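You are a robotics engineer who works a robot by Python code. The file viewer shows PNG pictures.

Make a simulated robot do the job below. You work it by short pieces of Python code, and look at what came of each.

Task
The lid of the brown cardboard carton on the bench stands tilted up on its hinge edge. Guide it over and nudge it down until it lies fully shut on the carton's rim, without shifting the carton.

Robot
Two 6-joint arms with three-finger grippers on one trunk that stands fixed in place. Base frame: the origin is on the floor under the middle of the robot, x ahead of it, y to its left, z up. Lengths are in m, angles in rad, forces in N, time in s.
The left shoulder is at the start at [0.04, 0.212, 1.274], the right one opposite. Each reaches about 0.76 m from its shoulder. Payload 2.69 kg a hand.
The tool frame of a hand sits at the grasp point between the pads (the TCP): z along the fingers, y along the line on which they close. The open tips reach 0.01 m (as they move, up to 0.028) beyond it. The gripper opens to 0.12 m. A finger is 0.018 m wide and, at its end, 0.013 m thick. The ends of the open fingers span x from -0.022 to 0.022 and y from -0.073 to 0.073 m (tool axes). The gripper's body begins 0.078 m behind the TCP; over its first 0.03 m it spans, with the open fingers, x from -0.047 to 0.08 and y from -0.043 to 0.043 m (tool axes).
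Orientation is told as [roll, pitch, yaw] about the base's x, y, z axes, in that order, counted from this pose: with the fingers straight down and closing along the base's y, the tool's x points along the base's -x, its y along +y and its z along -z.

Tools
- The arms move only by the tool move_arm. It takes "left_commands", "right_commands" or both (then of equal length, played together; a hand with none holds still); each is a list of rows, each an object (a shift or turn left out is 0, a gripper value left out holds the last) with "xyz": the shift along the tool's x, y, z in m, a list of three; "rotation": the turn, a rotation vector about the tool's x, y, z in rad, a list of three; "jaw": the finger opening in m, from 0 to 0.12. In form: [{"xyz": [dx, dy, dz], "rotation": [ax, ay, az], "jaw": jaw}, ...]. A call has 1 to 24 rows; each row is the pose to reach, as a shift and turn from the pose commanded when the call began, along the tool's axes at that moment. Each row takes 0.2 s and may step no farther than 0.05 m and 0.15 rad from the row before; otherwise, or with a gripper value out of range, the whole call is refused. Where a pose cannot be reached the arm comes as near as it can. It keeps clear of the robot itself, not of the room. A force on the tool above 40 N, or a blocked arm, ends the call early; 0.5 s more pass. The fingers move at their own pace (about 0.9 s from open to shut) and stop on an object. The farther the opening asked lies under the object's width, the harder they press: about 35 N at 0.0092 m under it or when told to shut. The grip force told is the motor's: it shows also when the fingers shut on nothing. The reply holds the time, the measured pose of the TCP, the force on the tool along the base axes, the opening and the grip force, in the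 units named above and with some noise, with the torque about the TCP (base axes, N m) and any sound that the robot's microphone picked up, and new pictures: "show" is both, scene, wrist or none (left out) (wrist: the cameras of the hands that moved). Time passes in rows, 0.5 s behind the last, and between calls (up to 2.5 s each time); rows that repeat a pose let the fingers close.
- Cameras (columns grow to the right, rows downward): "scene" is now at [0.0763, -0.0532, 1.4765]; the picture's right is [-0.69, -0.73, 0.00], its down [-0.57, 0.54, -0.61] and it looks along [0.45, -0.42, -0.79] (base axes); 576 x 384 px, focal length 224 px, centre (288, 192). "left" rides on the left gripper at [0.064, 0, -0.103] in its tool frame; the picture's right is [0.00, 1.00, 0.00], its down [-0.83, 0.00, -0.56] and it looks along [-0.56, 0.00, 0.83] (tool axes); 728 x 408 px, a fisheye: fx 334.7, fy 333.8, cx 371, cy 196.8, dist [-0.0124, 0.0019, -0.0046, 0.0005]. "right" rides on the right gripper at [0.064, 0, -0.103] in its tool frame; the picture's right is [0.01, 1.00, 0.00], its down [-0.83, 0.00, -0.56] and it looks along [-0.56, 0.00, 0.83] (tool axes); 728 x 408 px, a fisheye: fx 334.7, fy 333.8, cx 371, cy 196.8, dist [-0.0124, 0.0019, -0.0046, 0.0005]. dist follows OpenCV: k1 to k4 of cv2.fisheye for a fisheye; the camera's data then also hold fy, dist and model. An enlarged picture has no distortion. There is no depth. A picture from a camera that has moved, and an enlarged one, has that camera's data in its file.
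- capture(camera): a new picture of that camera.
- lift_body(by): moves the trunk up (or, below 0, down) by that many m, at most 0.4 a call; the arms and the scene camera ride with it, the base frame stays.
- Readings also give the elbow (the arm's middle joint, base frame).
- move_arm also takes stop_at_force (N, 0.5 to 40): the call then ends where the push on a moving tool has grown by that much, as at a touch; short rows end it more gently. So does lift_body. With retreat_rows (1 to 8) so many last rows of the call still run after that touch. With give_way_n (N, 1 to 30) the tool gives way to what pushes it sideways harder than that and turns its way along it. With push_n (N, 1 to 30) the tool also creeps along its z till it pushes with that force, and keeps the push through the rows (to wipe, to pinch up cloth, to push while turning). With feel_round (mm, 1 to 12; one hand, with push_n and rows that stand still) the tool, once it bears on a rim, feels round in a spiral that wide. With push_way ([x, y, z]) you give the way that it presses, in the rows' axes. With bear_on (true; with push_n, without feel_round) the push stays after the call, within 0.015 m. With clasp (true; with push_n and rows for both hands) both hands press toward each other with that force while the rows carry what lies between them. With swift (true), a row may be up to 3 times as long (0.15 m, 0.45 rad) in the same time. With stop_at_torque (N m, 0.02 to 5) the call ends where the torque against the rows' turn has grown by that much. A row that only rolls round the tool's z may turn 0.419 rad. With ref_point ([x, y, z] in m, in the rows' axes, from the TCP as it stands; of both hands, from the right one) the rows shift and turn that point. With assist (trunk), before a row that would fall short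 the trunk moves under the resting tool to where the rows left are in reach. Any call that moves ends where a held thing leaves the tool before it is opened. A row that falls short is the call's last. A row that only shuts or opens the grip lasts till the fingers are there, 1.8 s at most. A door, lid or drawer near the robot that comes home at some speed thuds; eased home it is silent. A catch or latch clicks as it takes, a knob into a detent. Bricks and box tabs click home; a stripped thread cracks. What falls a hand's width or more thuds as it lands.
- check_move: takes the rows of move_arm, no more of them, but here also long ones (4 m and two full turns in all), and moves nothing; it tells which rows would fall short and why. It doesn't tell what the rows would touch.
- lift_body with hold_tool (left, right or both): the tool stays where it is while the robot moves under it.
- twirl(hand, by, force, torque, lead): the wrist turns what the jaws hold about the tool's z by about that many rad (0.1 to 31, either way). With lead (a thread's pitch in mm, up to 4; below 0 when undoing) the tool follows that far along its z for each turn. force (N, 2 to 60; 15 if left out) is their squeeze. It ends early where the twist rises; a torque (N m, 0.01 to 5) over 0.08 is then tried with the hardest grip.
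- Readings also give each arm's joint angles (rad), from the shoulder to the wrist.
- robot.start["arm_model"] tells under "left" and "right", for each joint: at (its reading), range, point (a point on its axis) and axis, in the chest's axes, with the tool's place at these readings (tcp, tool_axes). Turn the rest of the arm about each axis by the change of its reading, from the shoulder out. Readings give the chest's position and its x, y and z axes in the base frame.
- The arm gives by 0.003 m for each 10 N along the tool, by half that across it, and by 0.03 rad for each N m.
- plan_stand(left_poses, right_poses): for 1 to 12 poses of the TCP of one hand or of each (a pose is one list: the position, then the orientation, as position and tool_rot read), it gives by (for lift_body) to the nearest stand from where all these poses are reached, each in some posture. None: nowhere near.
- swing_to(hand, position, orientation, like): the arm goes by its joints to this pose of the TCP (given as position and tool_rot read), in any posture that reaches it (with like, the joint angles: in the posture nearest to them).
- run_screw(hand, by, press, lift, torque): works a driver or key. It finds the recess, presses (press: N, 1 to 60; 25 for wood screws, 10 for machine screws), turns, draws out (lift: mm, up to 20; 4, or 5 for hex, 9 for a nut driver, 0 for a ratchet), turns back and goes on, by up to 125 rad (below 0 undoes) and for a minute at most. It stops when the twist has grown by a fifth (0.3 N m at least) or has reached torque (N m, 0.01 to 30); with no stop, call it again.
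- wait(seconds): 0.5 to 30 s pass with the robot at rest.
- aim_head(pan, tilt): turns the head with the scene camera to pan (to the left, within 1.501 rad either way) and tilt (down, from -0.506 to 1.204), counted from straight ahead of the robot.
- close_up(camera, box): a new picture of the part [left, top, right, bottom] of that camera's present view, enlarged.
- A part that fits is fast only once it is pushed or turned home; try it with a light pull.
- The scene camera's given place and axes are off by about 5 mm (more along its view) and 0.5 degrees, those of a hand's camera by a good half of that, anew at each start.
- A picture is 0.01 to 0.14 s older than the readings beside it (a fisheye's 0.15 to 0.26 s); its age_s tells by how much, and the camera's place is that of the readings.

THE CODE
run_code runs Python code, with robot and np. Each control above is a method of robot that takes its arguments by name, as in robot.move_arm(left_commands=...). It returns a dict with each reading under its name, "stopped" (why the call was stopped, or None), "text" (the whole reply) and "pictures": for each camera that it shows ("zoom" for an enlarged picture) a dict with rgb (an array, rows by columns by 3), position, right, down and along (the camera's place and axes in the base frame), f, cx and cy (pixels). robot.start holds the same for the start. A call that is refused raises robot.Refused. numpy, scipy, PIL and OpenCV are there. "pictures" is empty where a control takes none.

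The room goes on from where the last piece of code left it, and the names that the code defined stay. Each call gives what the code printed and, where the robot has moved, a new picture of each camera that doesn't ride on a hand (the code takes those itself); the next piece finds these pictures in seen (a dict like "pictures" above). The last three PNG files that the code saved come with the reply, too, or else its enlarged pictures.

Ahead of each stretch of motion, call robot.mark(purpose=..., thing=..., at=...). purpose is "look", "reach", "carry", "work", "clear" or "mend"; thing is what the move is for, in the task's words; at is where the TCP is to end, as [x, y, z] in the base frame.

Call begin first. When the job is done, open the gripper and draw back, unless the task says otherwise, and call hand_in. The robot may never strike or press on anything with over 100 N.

Request:
begin()

```text
The code runs in /workdir/runs/start0.
t: 0.0
left_position: [0.5518, 0.2128, 1.0228]
left_tool_rot: [0.0, 0.0, -0.001]
left_force: [-0.3, 1.5, -0.8]
left_wrist_torque: [-0.02, 0.01, 0.01]
left_width: 0.1198
left_finger_force: 0.1
left_joint angles: [1.155, 0.0, 0.0, 0.794, 0.0, -1.95, 0.0]
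left_elbow: [0.3188, 0.2109, 1.1829]
right_position: [0.2573, -0.3726, 1.2197]
right_tool_rot: [-0.001, 0.001, -0.001]
right_force: [0.4, -0.7, -0.7]
right_wrist_torque: [0.01, 0.02, 0.01]
right_width: 0.1201
right_finger_force: 0.1
right_joint angles: [0.222, 2.194, 0.0, 2.1, 2.22, -1.473, 0.424]
right_elbow: [0.0292, -0.4515, 1.4444]
trunk travel left (down, up): [-0.401, 0.096]
chest position: [0.0001, -0.0003, 1.2731]
chest axes: [[1.0, 0.0002, -0.0002], [-0.0002, 1.0, 0.0001], [0.0002, -0.0001, 1.0]]
head pan, tilt: [-0.757, 0.911]
at 0 s; pictures: scene
```

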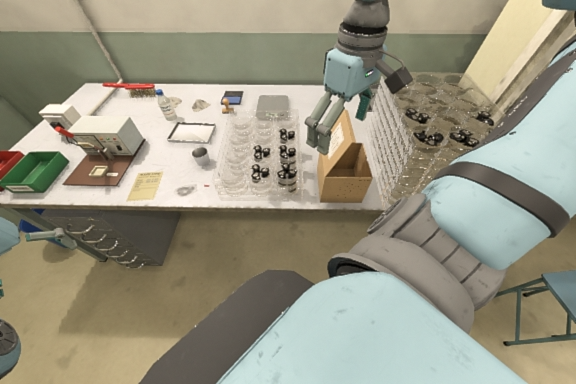

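```python
from PIL import Image
import json
print(robot.start.keys())
s=robot.start['pictures']['scene']
print({k:v for k,v in s.items() if k!='rgb'})
z=robot.close_up(camera='scene',box=[280,85,424,215])['pictures']['zoom']
print({k:v for k,v in z.items() if k!='rgb'}, z['rgb'].shape)
Image.fromarray(z['rgb']).save('z0.png')
r=robot.capture(camera='right')['pictures']['right']
print({k:v for k,v in r.items() if k!='rgb'})
Image.fromarray(r['rgb']).save('r0.png')
l=robot.capture(camera='left')['pictures']['left']
Image.fromarray(l['rgb']).save('l0.png')
print(robot.start['arm_model'])
```

```text
dict_keys(['stopped', 'text', 't', 'left_position', 'left_tool_rot', 'left_force', 'left_wrist_torque', 'left_width', 'left_finger_force', 'left_joint angles', 'left_elbow', 'right_position', 'right_tool_rot', 'right_force', 'right_wrist_torque', 'right_width', 'right_finger_force', 'right_joint angles', 'right_elbow', 'trunk travel left (down, up)', 'chest position', 'chest axes', 'head pan, tilt', 'pictures', 'arm_model'])
{'position': array([ 0.0763, -0.0532,  1.4765]), 'right': array([-0.687 , -0.7266,  0.    ]), 'down': array([-0.5739,  0.5426, -0.6134]), 'along': array([ 0.4457, -0.4214, -0.7898]), 'f': 224.5, 'cx': 288.0, 'cy': 192.0, 'age_s': 0.028}
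{'position': array([ 0.0763, -0.0532,  1.4765]), 'right': array([-0.687 , -0.7266,  0.    ]), 'down': array([-0.5739,  0.5426, -0.6134]), 'along': array([ 0.4457, -0.4214, -0.7898]), 'f': 663.2, 'cx': 99.0, 'cy': 316.1, 'age_s': 0.028} (384, 576, 3)
{'position': array([ 0.1926, -0.3723,  1.3247]), 'right': array([-6.e-03,  1.e+00,  4.e-04]), 'down': array([0.831 , 0.0048, 0.5563]), 'along': array([ 0.5563,  0.0037, -0.831 ]), 'f': 334.7, 'cx': 371.0, 'cy': 196.8, 'fy': 333.8, 'dist': array([-0.0124,  0.0019, -0.0046,  0.0005]), 'model': 'fisheye', 'age_s': 0.192}
{'left': {'at': [1.15593, -0.00017, 0.0, 0.79378, -0.00035, -1.94988, -0.00035], 'range': [[-1.15192, 2.96706], [-0.40143, 2.56563], [0.0, 0.0], [0.03491, 2.51327], [-2.86234, 2.86234], [-2.00713, 2.00713], [-3.00197, 3.00197]], 'point': [[0.0398, 0.1475, 0.0001], [0.0398, 0.2122, 0.0001], [0.1203, 0.2122, -0.0353], [0.3192, 0.2122, -0.0926], [0.4005, 0.2122, -0.0901], [0.5514, 0.2122, -0.03], [0.5514, 0.2122, -0.085]], 'axis': [[0.0, -1.0, 0.0001], [0.4028, 0.0001, 0.9153], [0.0, 0.0, 0.0], [-0.0001, -1.0, 0.0002], [-0.929, 0.0, -0.3702], [0.0, -1.0, -0.0001], [-0.0001, -0.0001, 1.0]], 'slides': [False, False, False, False, False, False, False], 'tcp': [0.5514, 0.2122, -0.2504], 'tool_axes': [[-1.0, 0.0004, -0.0001], [0.0004, 1.0, 0.0001], [0.0001, 0.0001, -1.0]]}, 'right': {'at': [0.22113, 2.19388, 0.0, 2.09963, 2.22076, -1.47271, 0.42377], 'range': [[-1.15192, 2.96706], [-0.40143, 2.56563], [0.0, 0.0], [0.03491, 2.51327], [-2.86234, 2.86234], [-2.00713, 2.00713], [-3.00197, 3.00197]], 'point': [[0.0398, -0.1472, 0.0001], [0.0398, -0.2119, 0.0001], [0.0285, -0.2833, 0.0502], [0.0293, -0.4499, 0.1731], [0.1092, -0.4381, 0.1823], [0.2565, -0.3715, 0.1665], [0.2565, -0.3715, 0.1115]], 'axis': [[0.0, -1.0, 0.0001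], [-0.9756, 0.0, -0.2195], [0.0, 0.0, 0.0], [-0.1782, 0.5836, 0.7922], [0.907, 0.4097, -0.0978], [0.4117, -0.9113, 0.0001], [0.0003, 0.0, -1.0]], 'slides': [False, False, False, False, False, False, False], 'tcp': [0.2566, -0.3715, -0.0539], 'tool_axes': [[-1.0, -0.0004, -0.0003], [-0.0004, 1.0, 0.0], [0.0003, 0.0, -1.0]]}}
at 0 s; pictures: z0.png, r0.png, l0.png
```

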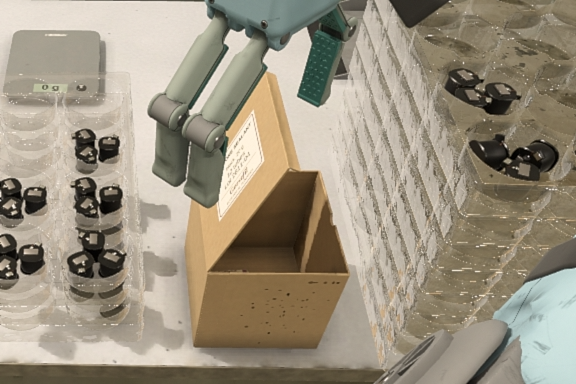

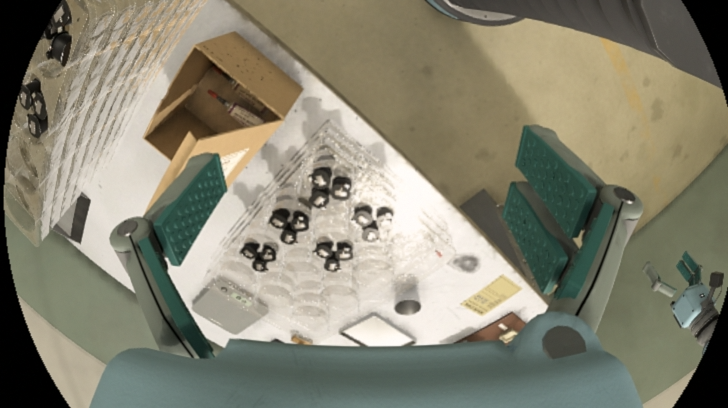

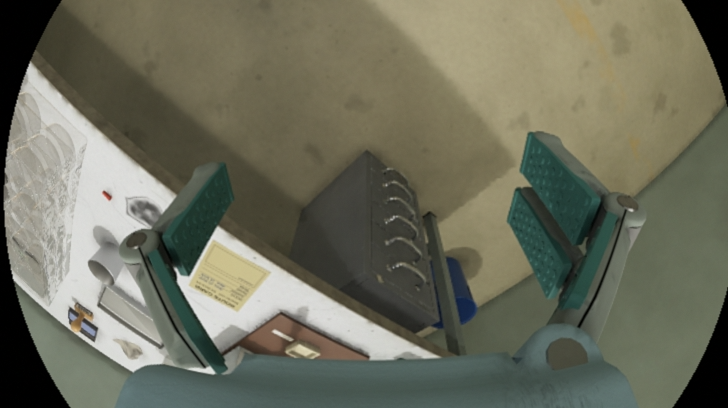

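```python
zs=robot.close_up(camera='scene',box=[300,100,396,210])['pictures']['zoom']
print({k:v for k,v in zs.items() if k!='rgb'}, zs['rgb'].shape)
zr=robot.close_up(camera='right',box=[120,15,320,225])['pictures']['zoom']
print({k:v for k,v in zr.items() if k!='rgb'}, zr['rgb'].shape)
def up(p,name,k=2):
    im=Image.fromarray(p['rgb']); im=im.resize((im.width*k,im.height*k),Image.LANCZOS); im.save(name)
up(zs,'zs.png',3);up(zr,'zr.png',2)
```

```text
{'position': array([ 0.0763, -0.0532,  1.4765]), 'right': array([-0.687 , -0.7266,  0.    ]), 'down': array([-0.5739,  0.5426, -0.6134]), 'along': array([ 0.4457, -0.4214, -0.7898]), 'f': 783.8, 'cx': 78.5, 'cy': 321.2, 'age_s': 0.028} (384, 576, 3)
{'position': array([ 0.1926, -0.3723,  1.3247]), 'right': array([-6.e-03,  1.e+00,  4.e-04]), 'down': array([0.831 , 0.0048, 0.5563]), 'along': array([ 0.5563,  0.0037, -0.831 ]), 'f': 766.4, 'cx': 846.0, 'cy': 630.4, 'age_s': 0.192} (728, 728, 3)
at 0 s; pictures: zs.png, zr.png
```

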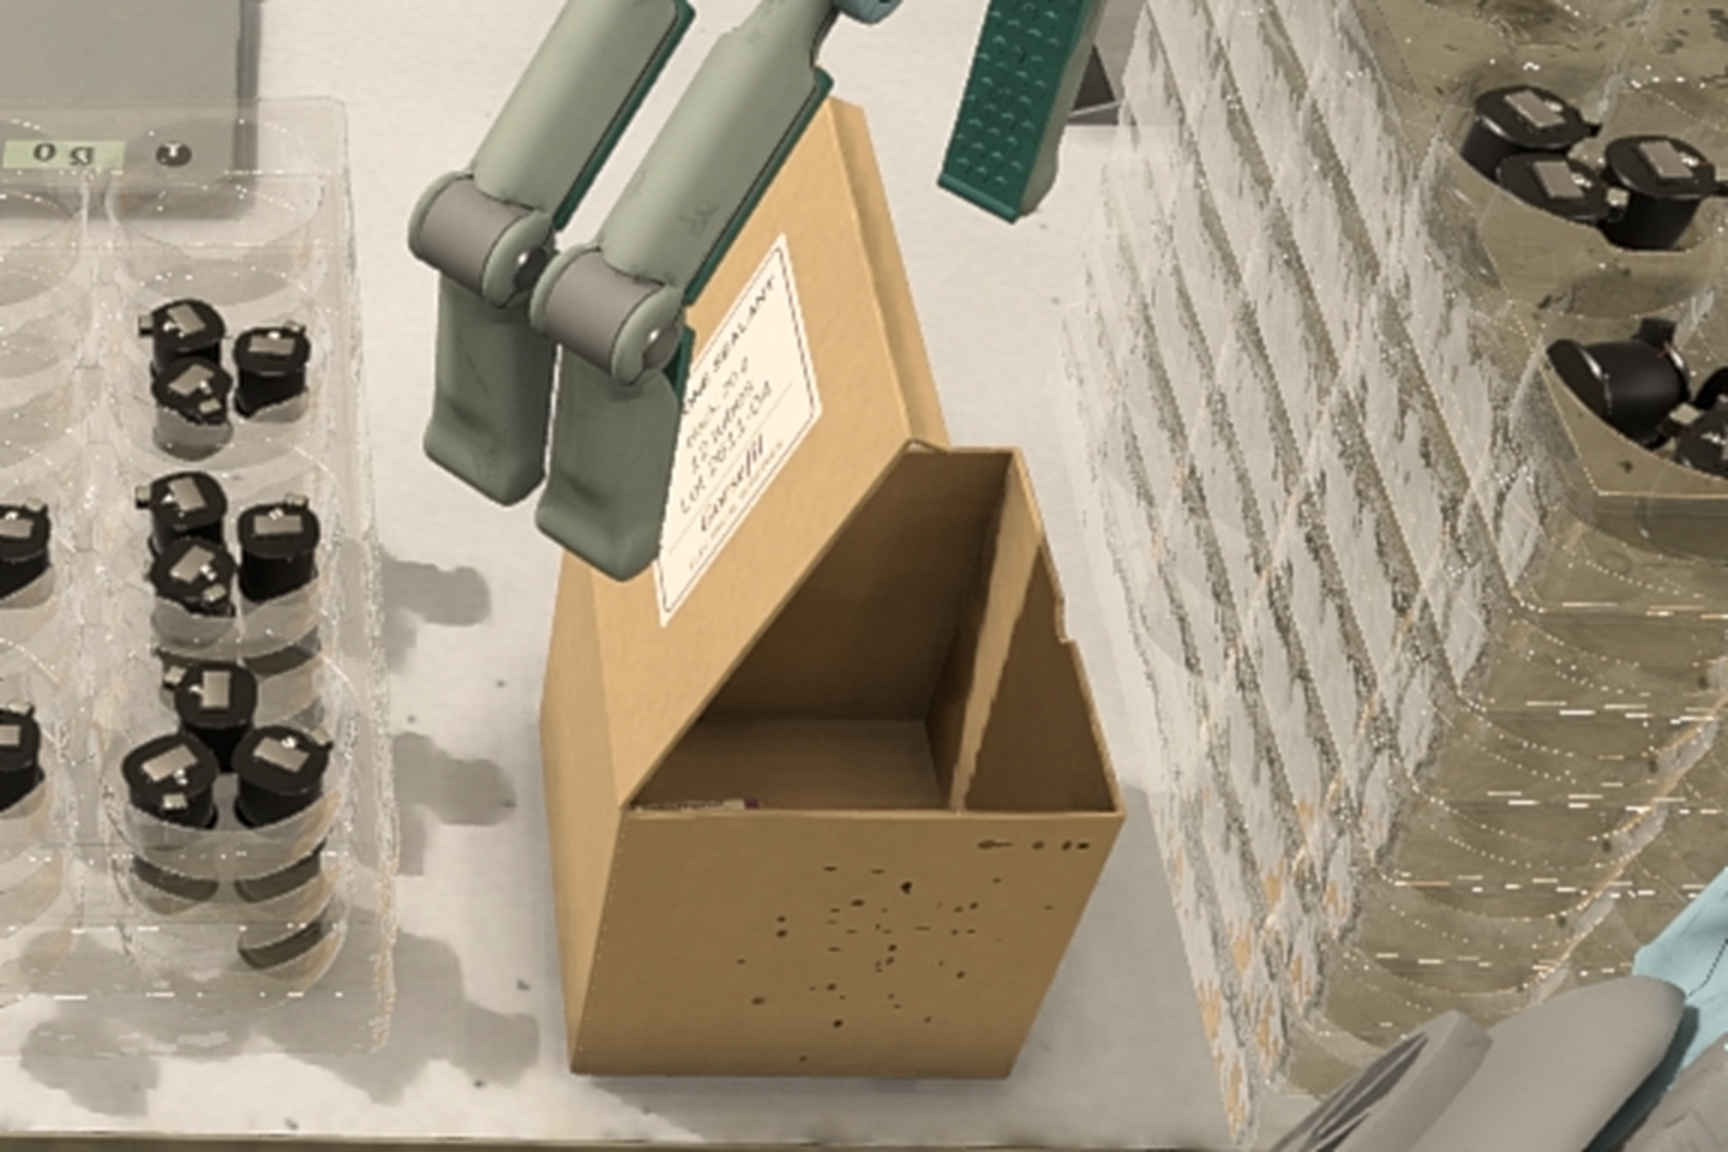

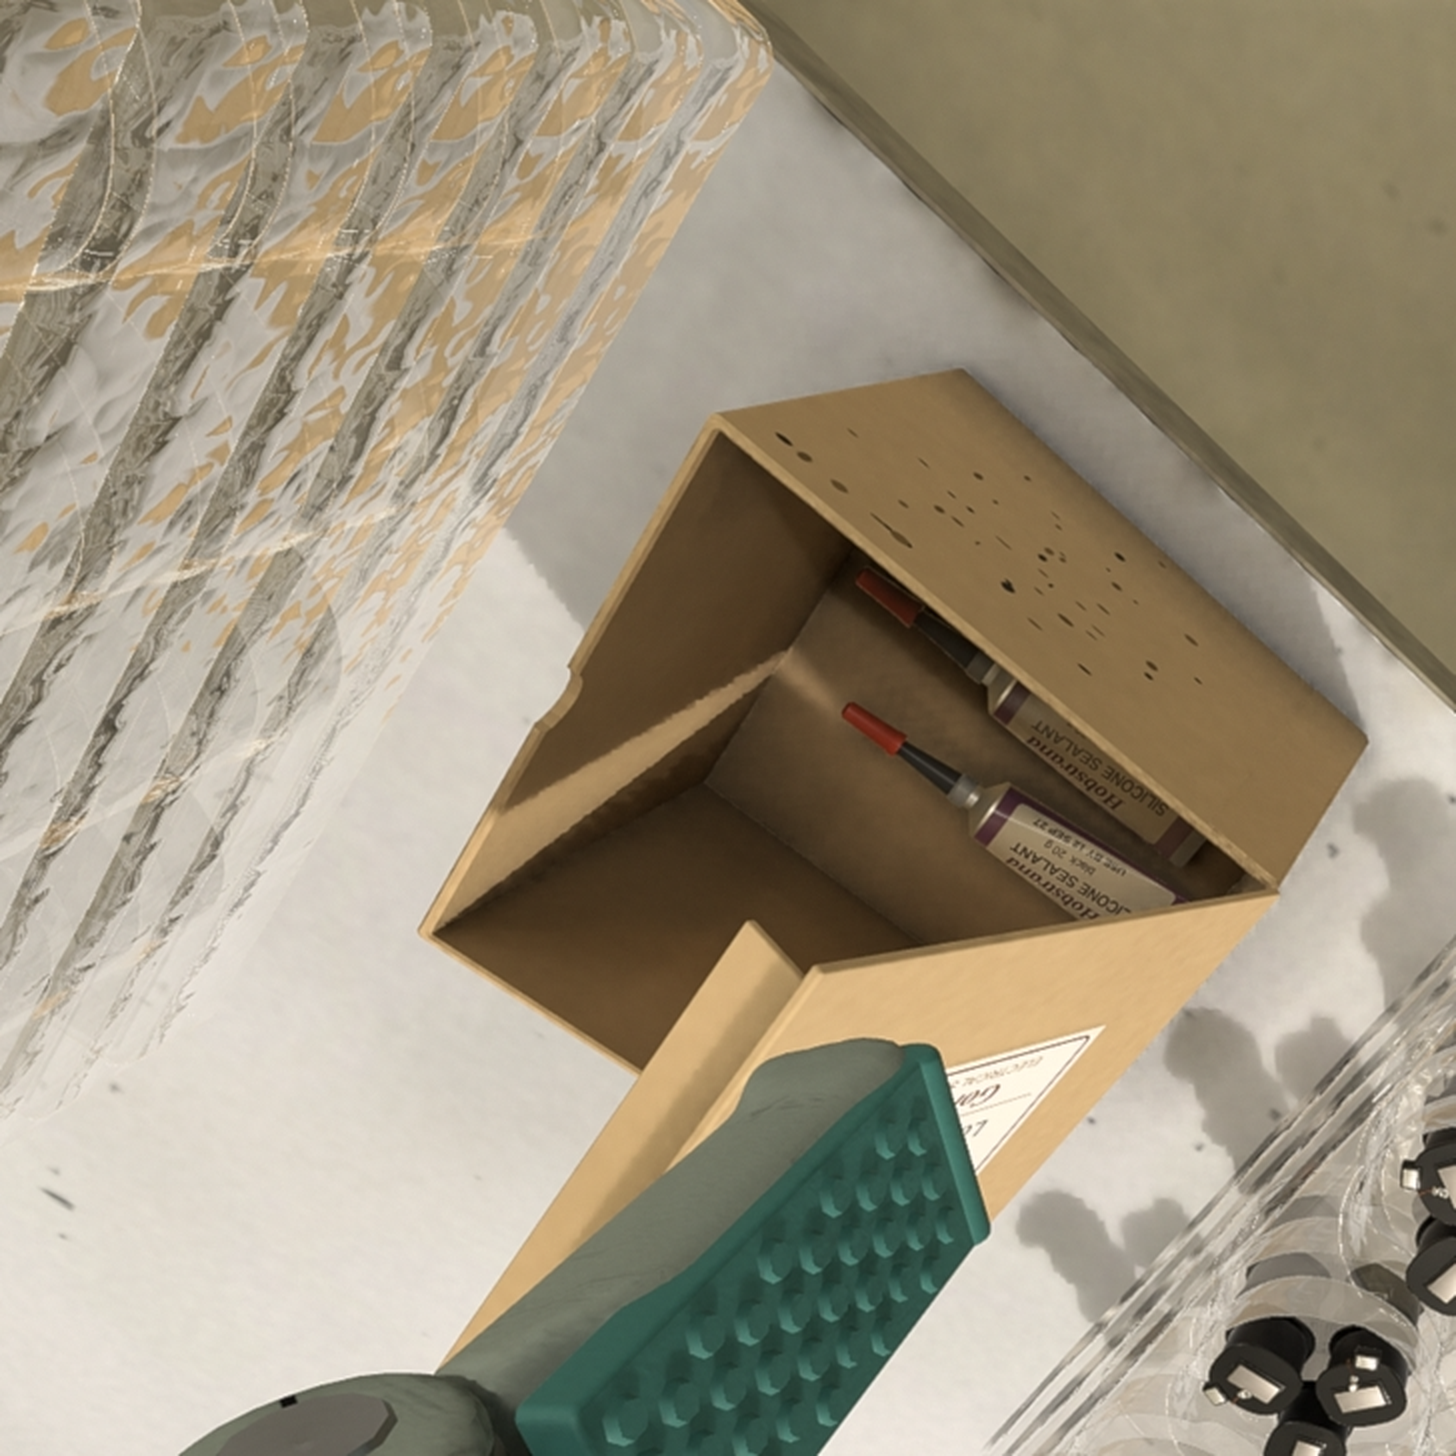

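```python
def ray(p,u,v,k=1):
    u=(u+0.5)/k-0.5; v=(v+0.5)/k-0.5
    d=p['along']+p['right']*(u-p['cx'])/p['f']+p['down']*(v-p['cy'])/p['f']
    return np.array(p['position']),d/np.linalg.norm(d)
def tri(rs):
    A=np.zeros((3,3));b=np.zeros(3)
    for o,d in rs:
        M=np.eye(3)-np.outer(d,d);A+=M;b+=M@o
    x=np.linalg.solve(A,b)
    return x,[np.linalg.norm(np.cross(x-o,d)) for o,d in rs]
C={'hingeN':((622,808),(1279,891)),'frontN':((1124,815),(714,413)),'frontF':((1019,449),(419,933)),
'frontNb':((1008,1077),(962,369)),'hingeNb':((572,1073),(1367,741)),'lidN':((910,440),(815,966)),'flapN':((950,450),(750,921)),'label':((663,626),(1105,1025))}
P={}
for n,(a,b) in C.items():
    x,e=tri([ray(zs,*a,3),ray(zr,*b,2)]);P[n]=x;print(n,x.round(4),np.round(e,4))
for a,b in [('hingeN','frontN'),('frontN','frontF'),('hingeN','lidN'),('lidN','flapN'),('hingeNb','frontNb'),('hingeNb','hingeN')]:
    d=P[b]-P[a];print(a,b,d.round(4),np.linalg.norm(d).round(4),np.degrees(np.arctan2(d[1],d[0])).round(1))
```

```text
hingeN [ 0.3487 -0.4845  0.9165] [0.0049 0.0049]
frontN [ 0.2333 -0.5902  0.9286] [0.0068 0.0068]
frontF [ 0.3671 -0.7332  0.9083] [0.0068 0.0068]
frontNb [ 0.2335 -0.5915  0.7851] [0.0064 0.0064]
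hingeNb [ 0.3475 -0.485   0.7716] [0.0055 0.0055]
lidN [ 0.3114 -0.5329  1.0591] [0.0055 0.0055]
flapN [ 0.3055 -0.5463  1.0519] [0.0056 0.0056]
label [ 0.3749 -0.5283  0.948 ] [0.005 0.005]
hingeN frontN [-0.1153 -0.1057  0.0121] 0.1569 -137.5
frontN frontF [ 0.1337 -0.143  -0.0203] 0.1968 -46.9
hingeN lidN [-0.0373 -0.0484  0.1426] 0.1552 -127.6
lidN flapN [-0.0059 -0.0134 -0.0072] 0.0163 -113.7
hingeNb frontNb [-0.114  -0.1065  0.0135] 0.1566 -136.9
hingeNb hingeN [0.0012 0.0005 0.1449] 0.1449 22.6
at 0 s; pictures: none, as the robot has not moved
```

```python
ps=robot.close_up(camera='scene',box=[115,140,225,213])['pictures']['zoom']
pr=robot.close_up(camera='right',box=[400,220,530,330])['pictures']['zoom']
pl=robot.close_up(camera='left',box=[90,170,280,320])['pictures']['zoom']
for p in (ps,pr,pl): print({k:v for k,v in p.items() if k!='rgb'}, p['rgb'].shape)
up(ps,'ps.png',2);up(pr,'pr.png',2);up(pl,'pl.png',2)
```

```text
{'position': array([ 0.0763, -0.0532,  1.4765]), 'right': array([-0.687 , -0.7266,  0.    ]), 'down': array([-0.5739,  0.5426, -0.6134]), 'along': array([ 0.4457, -0.4214, -0.7898]), 'f': 1175.7, 'cx': 905.9, 'cy': 273.2, 'age_s': 0.028} (384, 576, 3)
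{'position': array([ 0.1926, -0.3723,  1.3247]), 'right': array([-6.e-03,  1.e+00,  4.e-04]), 'down': array([0.831 , 0.0048, 0.5563]), 'along': array([ 0.5563,  0.0037, -0.831 ]), 'f': 1571.3, 'cx': -137.0, 'cy': -54.2, 'age_s': 0.192} (728, 728, 3)
{'position': array([0.4872, 0.2116, 1.1271]), 'right': array([5.5e-03, 1.0e+00, 2.0e-04]), 'down': array([ 0.8313, -0.0047,  0.5558]), 'along': array([ 0.5558, -0.0028, -0.8313]), 'f': 771.9, 'cx': 943.8, 'cy': 198.3, 'age_s': 0.213} (728, 728, 3)
at 0 s; pictures: ps.png, pr.png, pl.png
```

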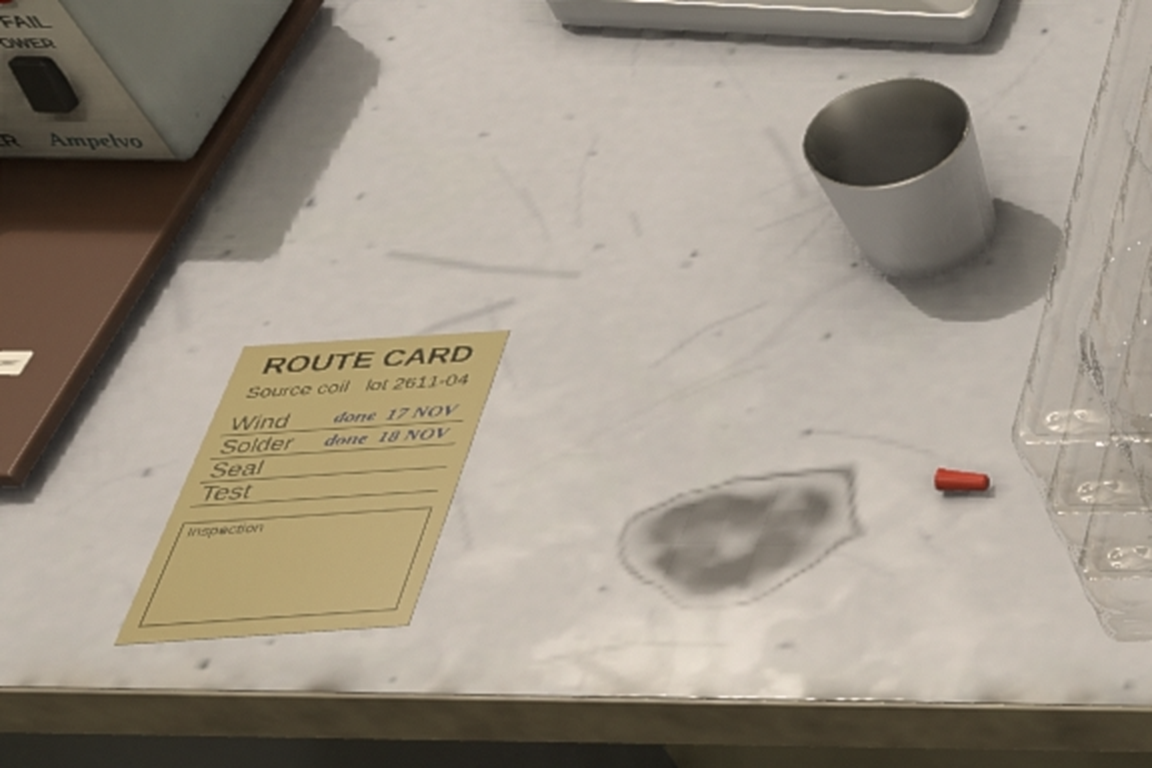

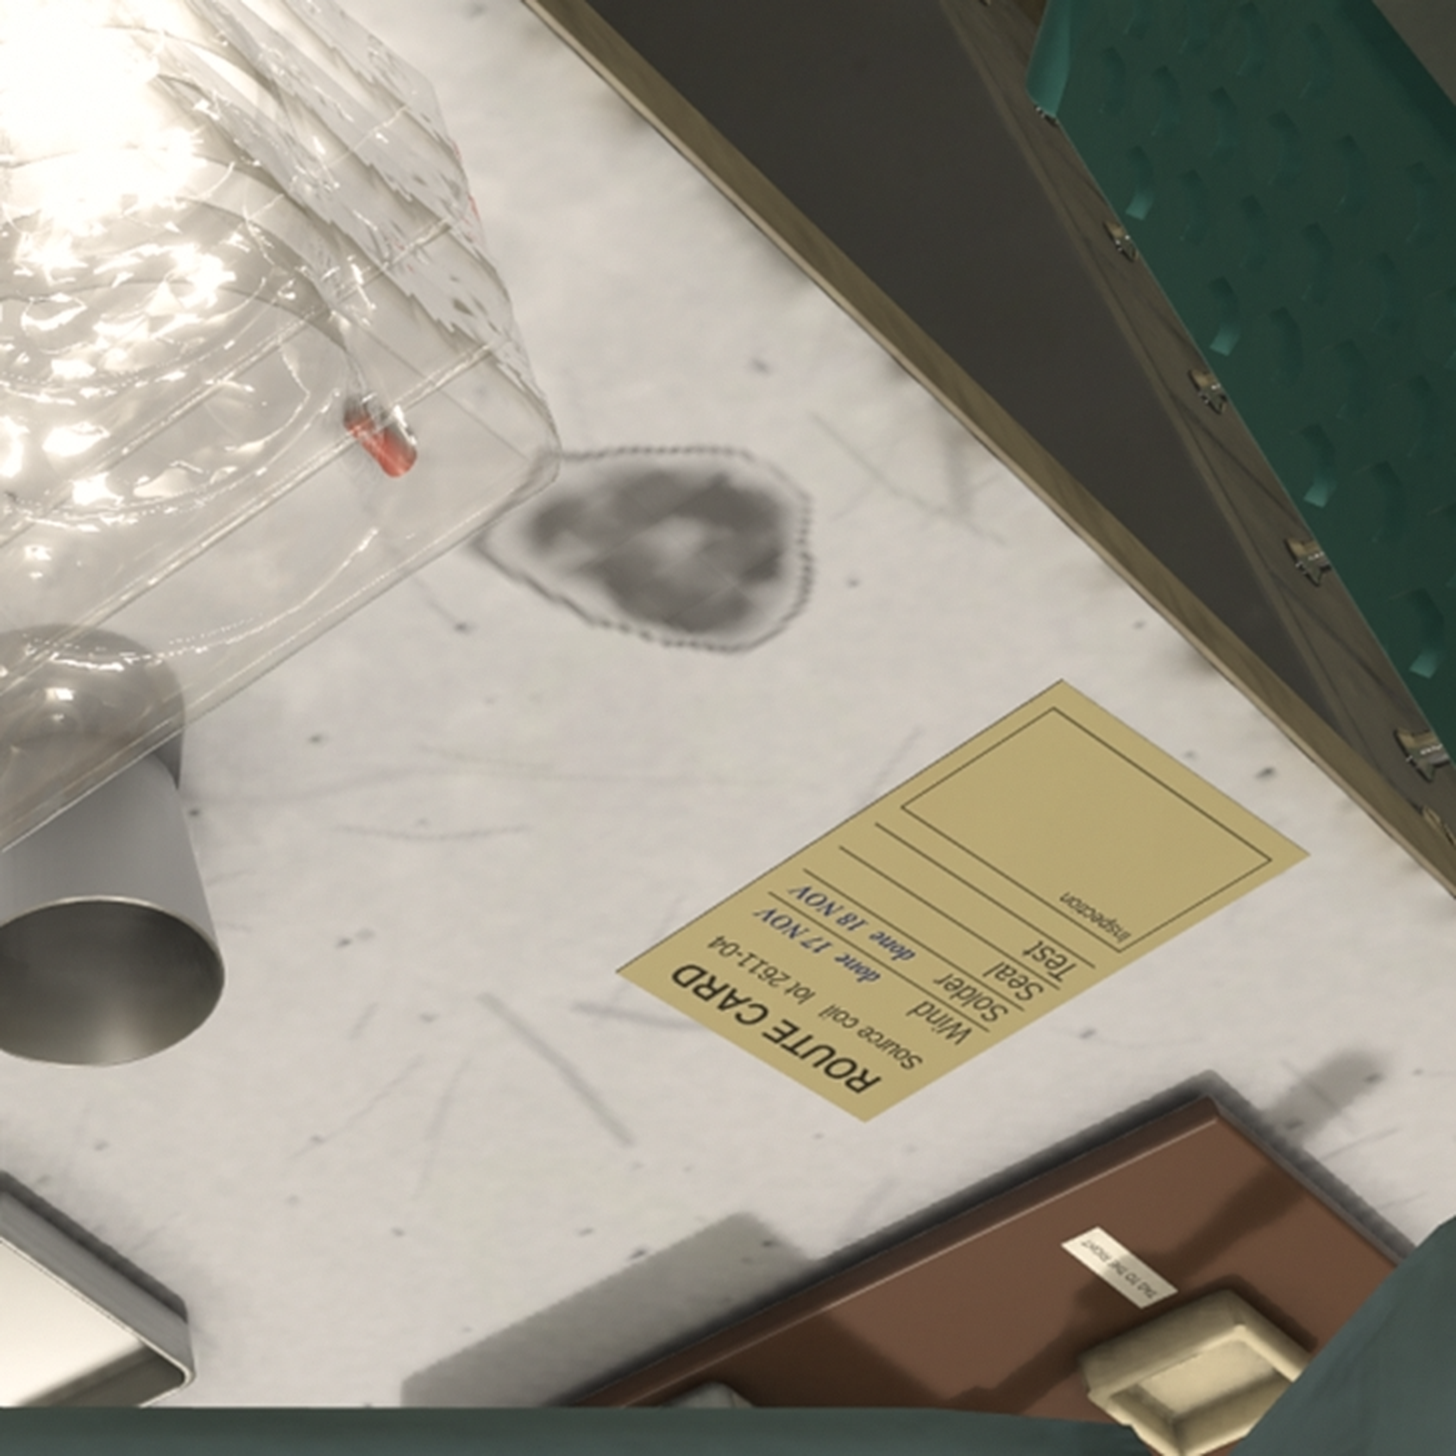

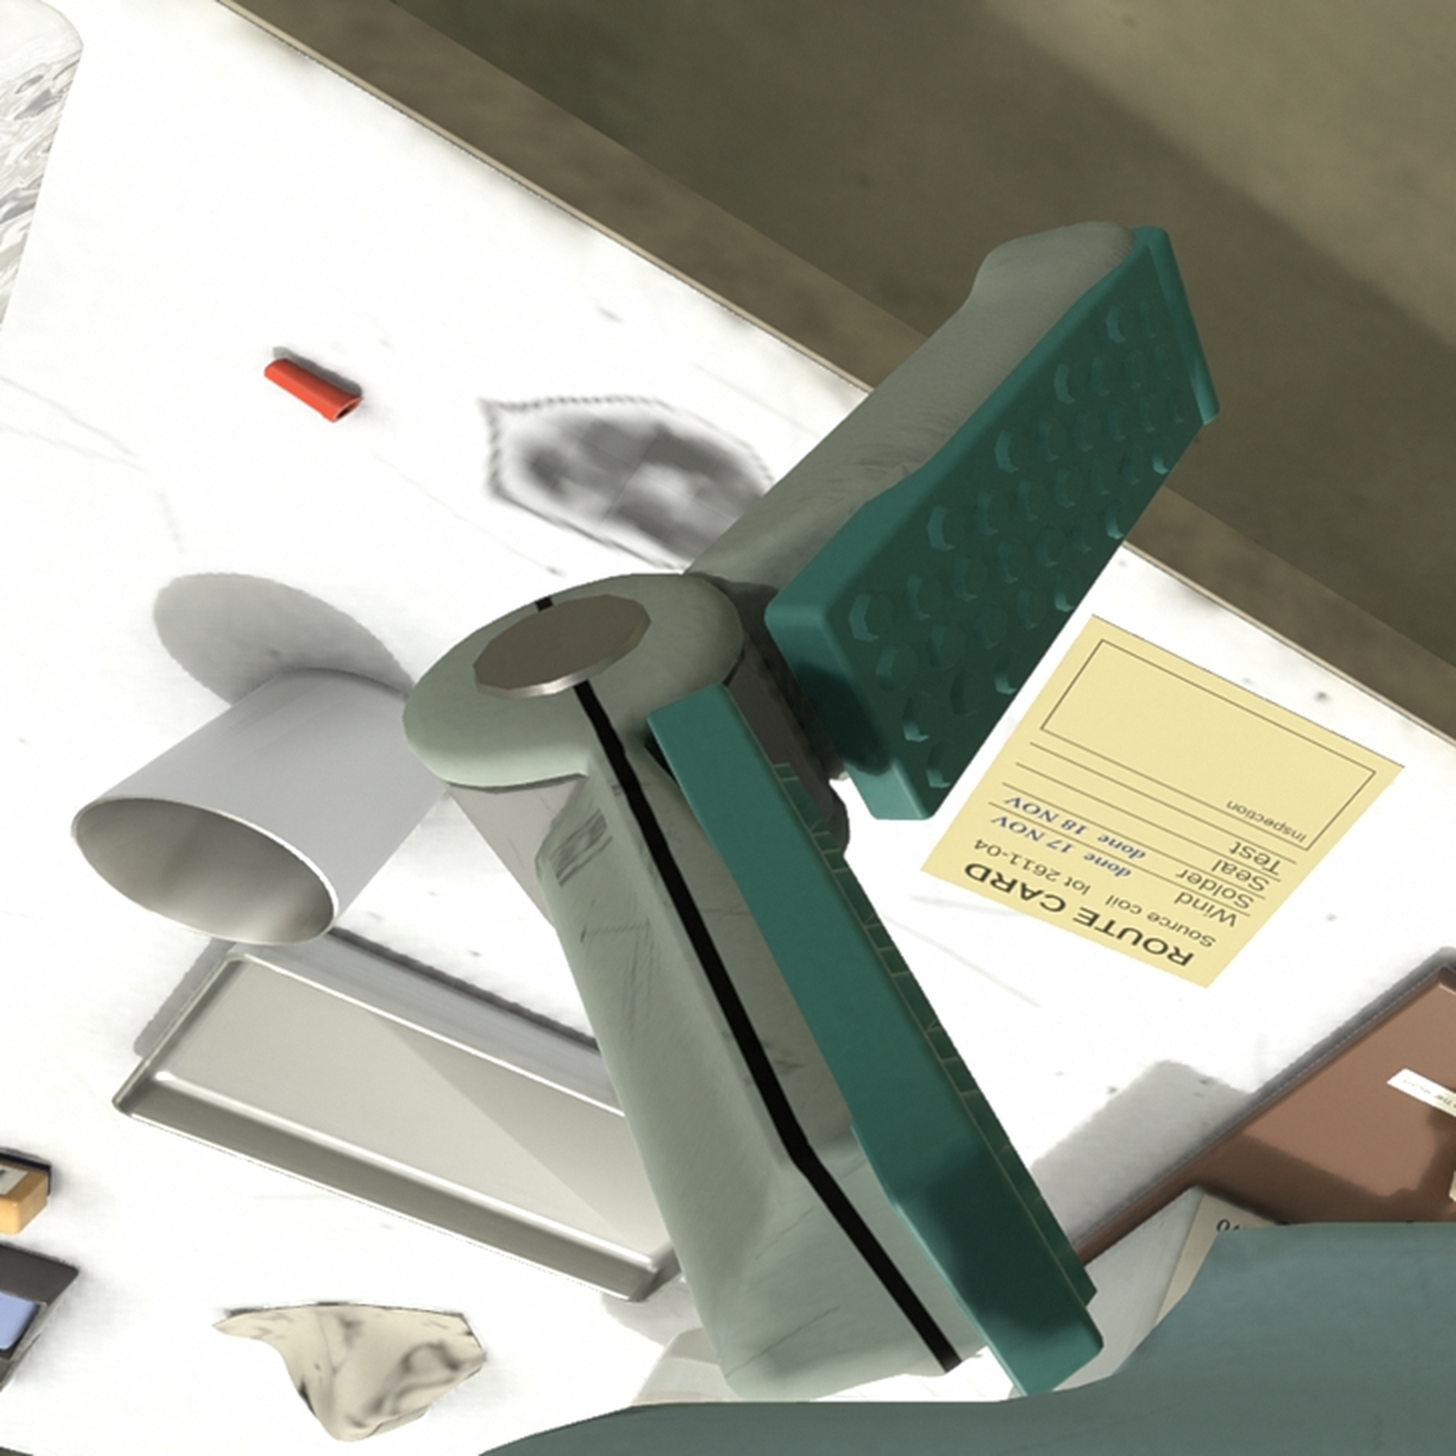

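```python
from scipy.spatial.transform import Rotation as Rot
from scipy.optimize import least_squares
def proj(p,X,e=np.zeros(6),k=1):
    R=np.stack([p['right'],p['down'],p['along']],1)
    pos=p['position']+R@e[:3]; R=R@Rot.from_rotvec(e[3:]).as_matrix()
    c=(np.asarray(X)-pos)@R
    uv=np.stack([c[...,0]/c[...,2]*p['f']+p['cx'],c[...,1]/c[...,2]*p['f']+p['cy']],-1)
    return (uv+0.5)*k-0.5
def boxpts(b):
    x,y,z0,yaw,W,L,H,th,Ll=b
    u=np.array([np.cos(yaw),np.sin(yaw),0]);v=np.array([-np.sin(yaw),np.cos(yaw),0]);w=np.array([0,0,1.])
    o=np.array([x,y,z0]);h=o+H*w
    d=u*np.cos(th)+w*np.sin(th)
    return dict(hingeN=h,frontN=h+W*u,frontF=h+W*u+L*v,frontNb=o+W*u,hingeNb=o,hingeFb=o+L*v,hingeF=h+L*v,lidN=h+Ll*d,lidF=h+Ll*d+L*v)
card={'TL':((244,347),(865,1122),(1209,988)),'TR':((511,330),(616,971),(920,871)),'BR':((410,625),(1062,680),(1092,615)),'BL':((115,645),(1310,854),(1404,766))}
for n,(a,b,c) in card.items():
    x,e=tri([ray(ps,*a,2),ray(pr,*b,2),ray(pl,*c,2)]);P[n]=x;print(n,x.round(4),np.round(e,4))
obs=[]
for n in ['hingeN','frontN','frontF','frontNb','hingeNb','lidN','flapN','label']:
    obs+= [(n,zs,0,3,C[n][0]),(n,zr,1,2,C[n][1])]
obs+=[('lidF',zs,0,3,(829,97)),('hingeFb',zs,0,3,(541,714))]
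for n,(a,b,c) in card.items(): obs+=[(n,ps,0,2,a),(n,pr,1,2,b),(n,pl,2,2,c)]
def unpack(q):
    pts=boxpts(q[:9]);E=q[9:27].reshape(3,6)
    for i,n in enumerate(card): pts[n]=np.array([q[27+2*i],q[28+2*i],q[2]])
    pts['flapN']=q[35:38];pts['label']=q[38:41]
    return pts,E
sig=np.array([[.004,.004,.007,.007,.007,.007],[.003,.003,.004,.005,.005,.005],[.003,.003,.004,.005,.005,.005]])
def res(q):
    pts,E=unpack(q)
    r=[(proj(p,pts[n],E[c],k)-np.array(uv))/2.5 for n,p,c,k,uv in obs]
    return np.concatenate(r+[(E/sig).ravel()])
q0=np.r_[.348,-.485,.78,np.radians(-137),.156,.197,.145,1.15,.155,np.zeros(18),np.concatenate([P[n][:2] for n in card]),P['flapN'],P['label']]
sol=least_squares(res,q0,x_scale=0.01)
q=sol.x;pts,E=unpack(q)
sd=np.sqrt(np.diag(np.linalg.inv(sol.jac.T@sol.jac)))
print(q[:9].round(4),sd[:9].round(4),np.degrees(q[[3,7]]));print(E.round(4));print(sol.fun.round(1))
for n in pts: print(n,pts[n].round(4))
```

```text
TL [ 0.983  -0.0399  0.7744] [0.003  0.0019 0.0015]
TR [ 0.9159 -0.1224  0.7753] [0.0029 0.0022 0.0015]
BR [ 0.7992 -0.0293  0.7757] [0.002  0.0015 0.0012]
BL [0.8657 0.0529 0.7751] [0.002  0.0013 0.0012]
[ 0.3471 -0.4836  0.7813 -2.3546  0.1585  0.1763  0.1427  1.1825  0.1571] [0.0028 0.0037 0.0048 0.004  0.0014 0.0018 0.0014 0.0043 0.0014] [-134.90728331   67.75071564]
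[[ 0.0011  0.0043 -0.0079  0.0068  0.0039  0.0062]
 [-0.0003  0.0006  0.0035 -0.0081  0.002  -0.0037]
 [-0.0011  0.0016 -0.0016 -0.0033 -0.0009 -0.0007]]
[-0.1 -0.2 -1.3  0.7 -0.5 -0.3  0.1  1.7 -0.   1.3 -0.6 -1.2 -0.3 -0.4
 -0.6 -0.8 -0.1 -1.4  0.5  0.8  1.1  3.   0.7 -1.6  0.6  0.4  0.1  0.4
  0.5  0.4  0.1  0.5 -2.  -5.1  0.5  3.  -0.   0.1 -0.  -0.3 -0.   0.4
  0.   0.3 -0.3  0.1  0.3 -0.2  0.1 -0.5  0.4  0.1 -0.2 -0.2  0.2 -0.4
  0.4 -0.  -0.2  0.1  0.3  1.1 -1.1  1.   0.6  0.9 -0.1  0.2  0.9 -1.6
  0.4 -0.7 -0.4  0.5 -0.4 -0.7 -0.2 -0.1]
hingeN [ 0.3471 -0.4836  0.9239]
frontN [ 0.2352 -0.5959  0.9239]
frontF [ 0.36   -0.7203  0.9239]
frontNb [ 0.2352 -0.5959  0.7813]
hingeNb [ 0.3471 -0.4836  0.7813]
hingeFb [ 0.4719 -0.6081  0.7813]
hingeF [ 0.4719 -0.6081  0.9239]
lidN [ 0.3051 -0.5258  1.0693]
lidF [ 0.4299 -0.6502  1.0693]
TL [ 0.9824 -0.0415  0.7813]
TR [ 0.916  -0.1237  0.7813]
BR [ 0.7996 -0.0308  0.7813]
BL [0.8654 0.0511 0.7813]
flapN [ 0.3    -0.5385  1.0639]
label [ 0.3686 -0.522   0.9622]
at 0 s; pictures: none, as the robot has not moved
```

```python
a1=robot.close_up(camera='right',box=[165,115,215,165])['pictures']['zoom']
a2=robot.close_up(camera='scene',box=[316,130,382,184])['pictures']['zoom']
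a3=robot.close_up(camera='scene',box=[330,50,540,220])['pictures']['zoom']
up(a1,'a1.png',1);up(a2,'a2.png',3);up(a3,'a3.png',2)
for p in (a1,a2,a3): print({k:v for k,v in p.items() if k in('f','cx','cy')}, p['rgb'].shape)
```

```text
{'f': 2715.7, 'cx': 2042.5, 'cy': 899.6} (728, 728, 3)
{'f': 1596.6, 'cx': -145.8, 'cy': 440.9} (384, 576, 3)
{'f': 507.2, 'cx': -44.0, 'cy': 320.8} (384, 576, 3)
at 0 s; pictures: a1.png, a2.png, a3.png
```

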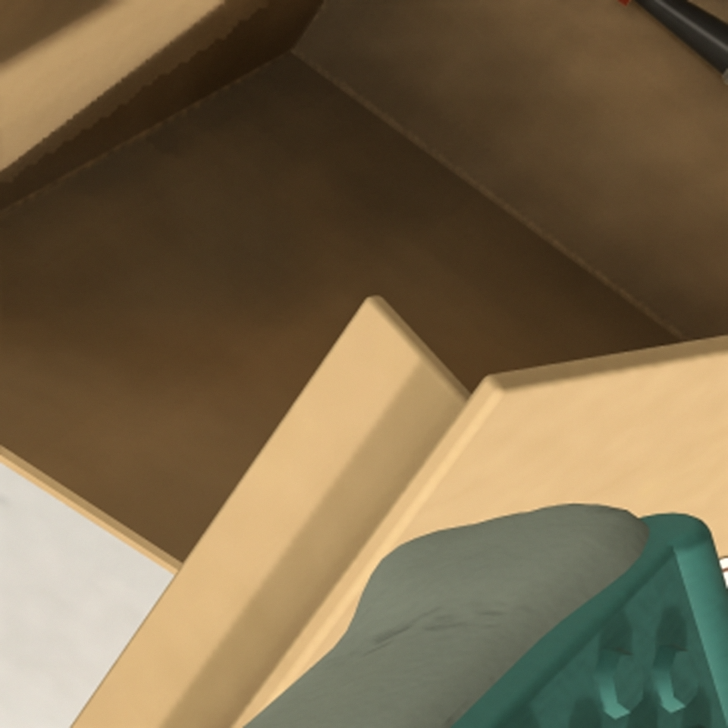

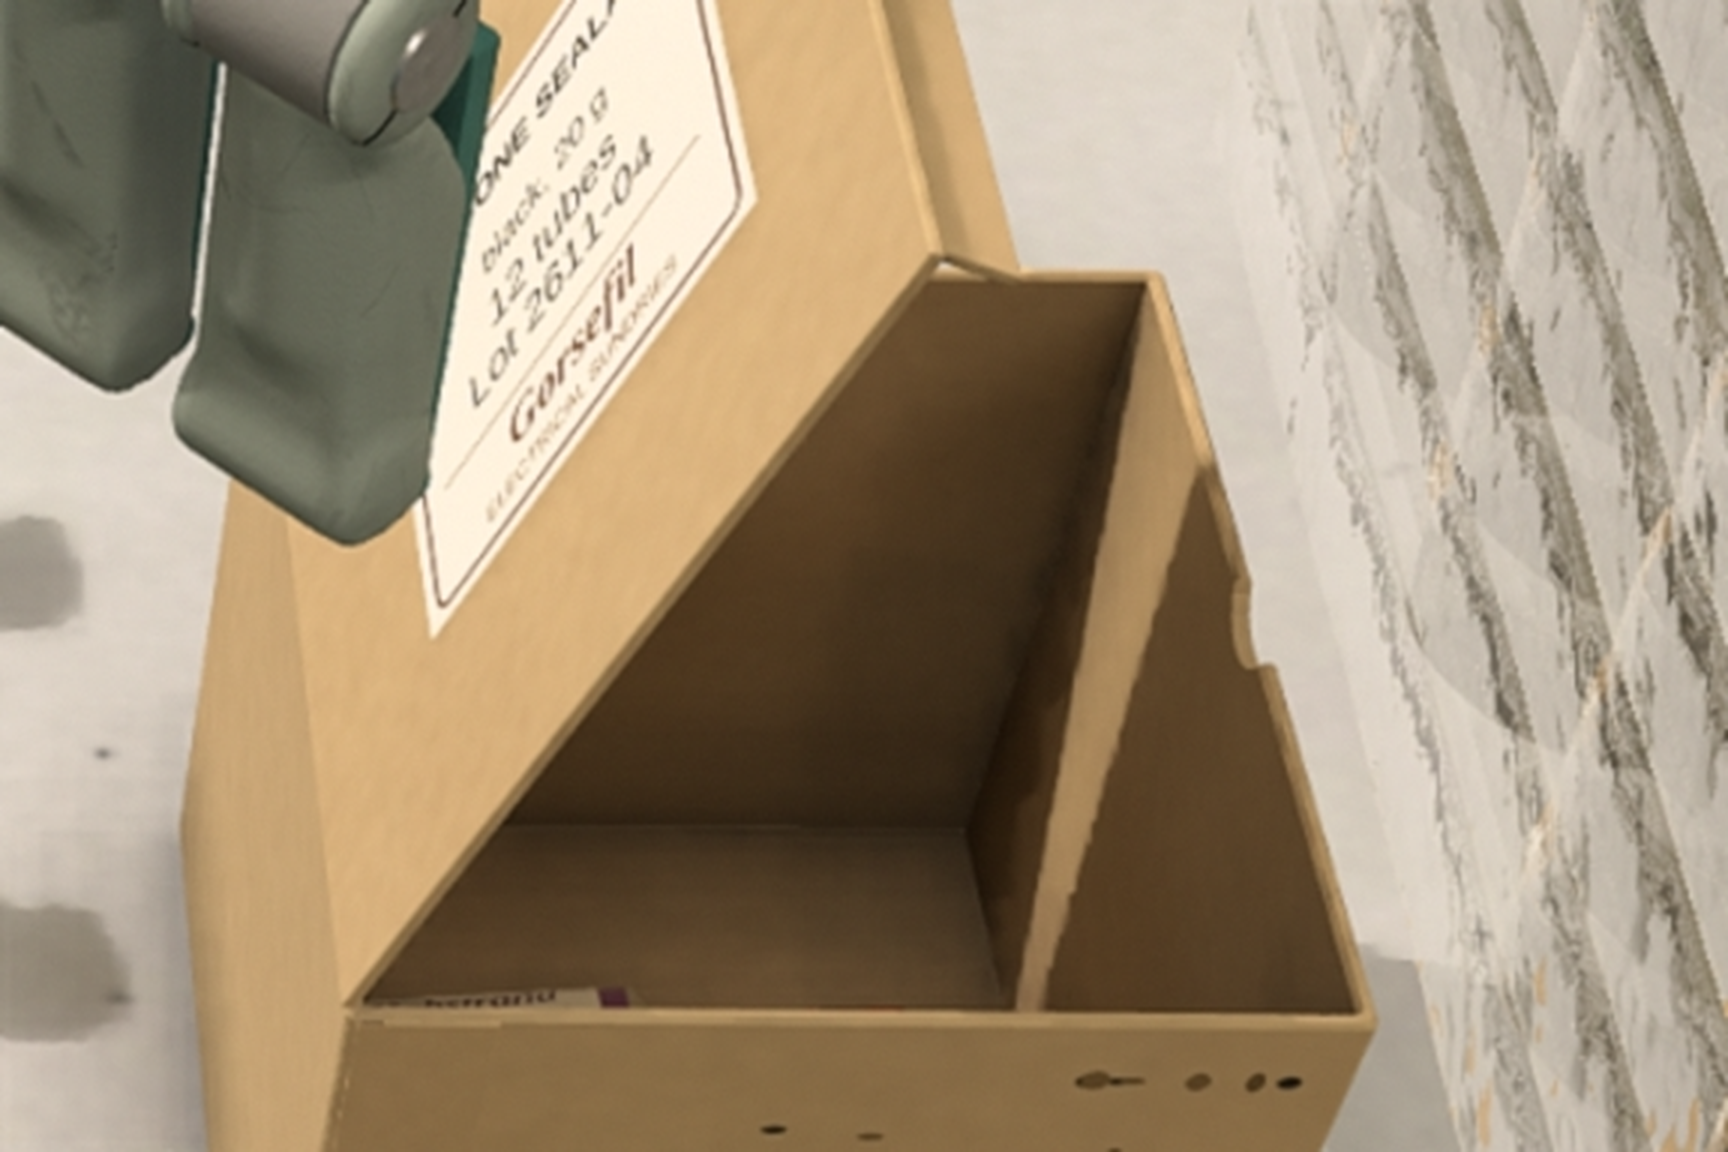

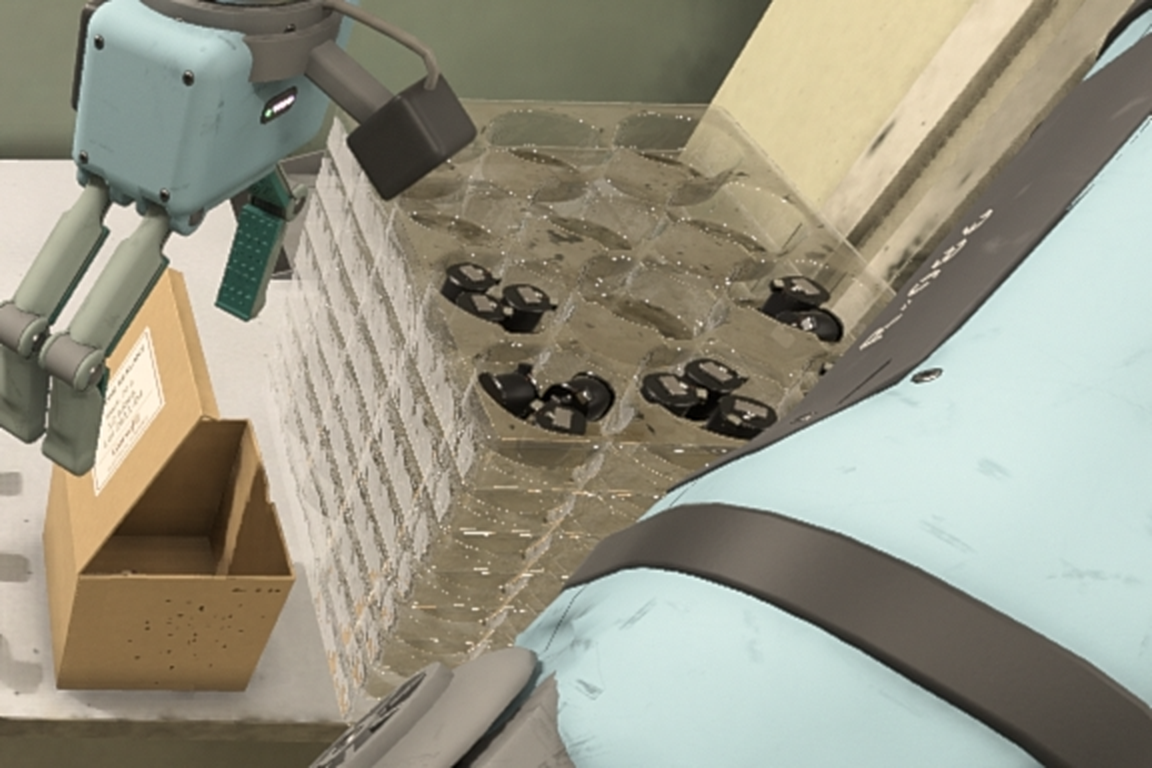

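```python
def rayE(p,u,v,k,e):
    R=np.stack([p['right'],p['down'],p['along']],1)
    pos=p['position']+R@e[:3]; R=R@Rot.from_rotvec(e[3:]).as_matrix()
    u=(u+0.5)/k-0.5; v=(v+0.5)/k-0.5
    d=R@np.array([(u-p['cx'])/p['f'],(v-p['cy'])/p['f'],1]);return pos,d/np.linalg.norm(d)
yaw=q[3];U=np.array([np.cos(yaw),np.sin(yaw),0]);V=np.array([-np.sin(yaw),np.cos(yaw),0]);Wz=np.array([0,0,1.])
H0=pts['hingeN'].copy();B=np.stack([U,V,Wz],1)
loc=lambda X:(np.asarray(X)-H0)@B
def hit(r,pt,n): o,d=r;return o+d*((pt-o)@n)/(d@n)
zb=np.array([0,0,q[2]])
b=hit(rayE(a3,345,718,2,E[0]),zb,Wz);print('tall stack bottom near',b.round(3),loc(b).round(3))
t=hit(rayE(a3,488,440,2,E[0]),b,U);print('top near',t.round(3),loc(t).round(3))
t=hit(rayE(a3,335,105,2,E[0]),b,U);print('top far',t.round(3),loc(t).round(3))
for uv in [(775,70),(505,525),(190,1030)]:
    x=hit(rayE(zr,*uv,2,E[1]),zb,Wz);print(' right cam base',loc(x).round(3))
b=hit(rayE(zs,385,1048,3,E[0]),zb,Wz);print('low stack bottom near',b.round(3),loc(b).round(3))
t=hit(rayE(zs,345,100,3,E[0]),b,U);print('top far',t.round(3),loc(t).round(3))
print('tcp',loc(robot.start['right_position']).round(3),'shoulder',loc([.04,-.212,1.274]).round(3),'elbow',loc(robot.start['right_elbow']).round(3))
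print(U,V)
```

```text
tall stack bottom near [ 0.161 -0.632  0.781] [ 0.236 -0.027 -0.143]
top near [ 0.175 -0.645  1.062] [ 0.236 -0.008  0.138]
top far [ 0.473 -0.942  1.077] [0.236 0.413 0.153]
 right cam base [ 0.232 -0.027 -0.143]
 right cam base [ 0.238  0.144 -0.143]
 right cam base [ 0.251  0.411 -0.143]
low stack bottom near [ 0.401 -0.441  0.781] [-0.068  0.008 -0.143]
top far [ 1.045 -1.083  0.607] [-0.068  0.917 -0.317]
tcp [-0.015 -0.142  0.296] shoulder [ 0.024 -0.409  0.35 ] elbow [ 0.202 -0.248  0.52 ]
[-0.70596161 -0.7082501   0.        ] [ 0.7082501  -0.70596161  0.        ]
at 0 s; pictures: none, as the robot has not moved
```

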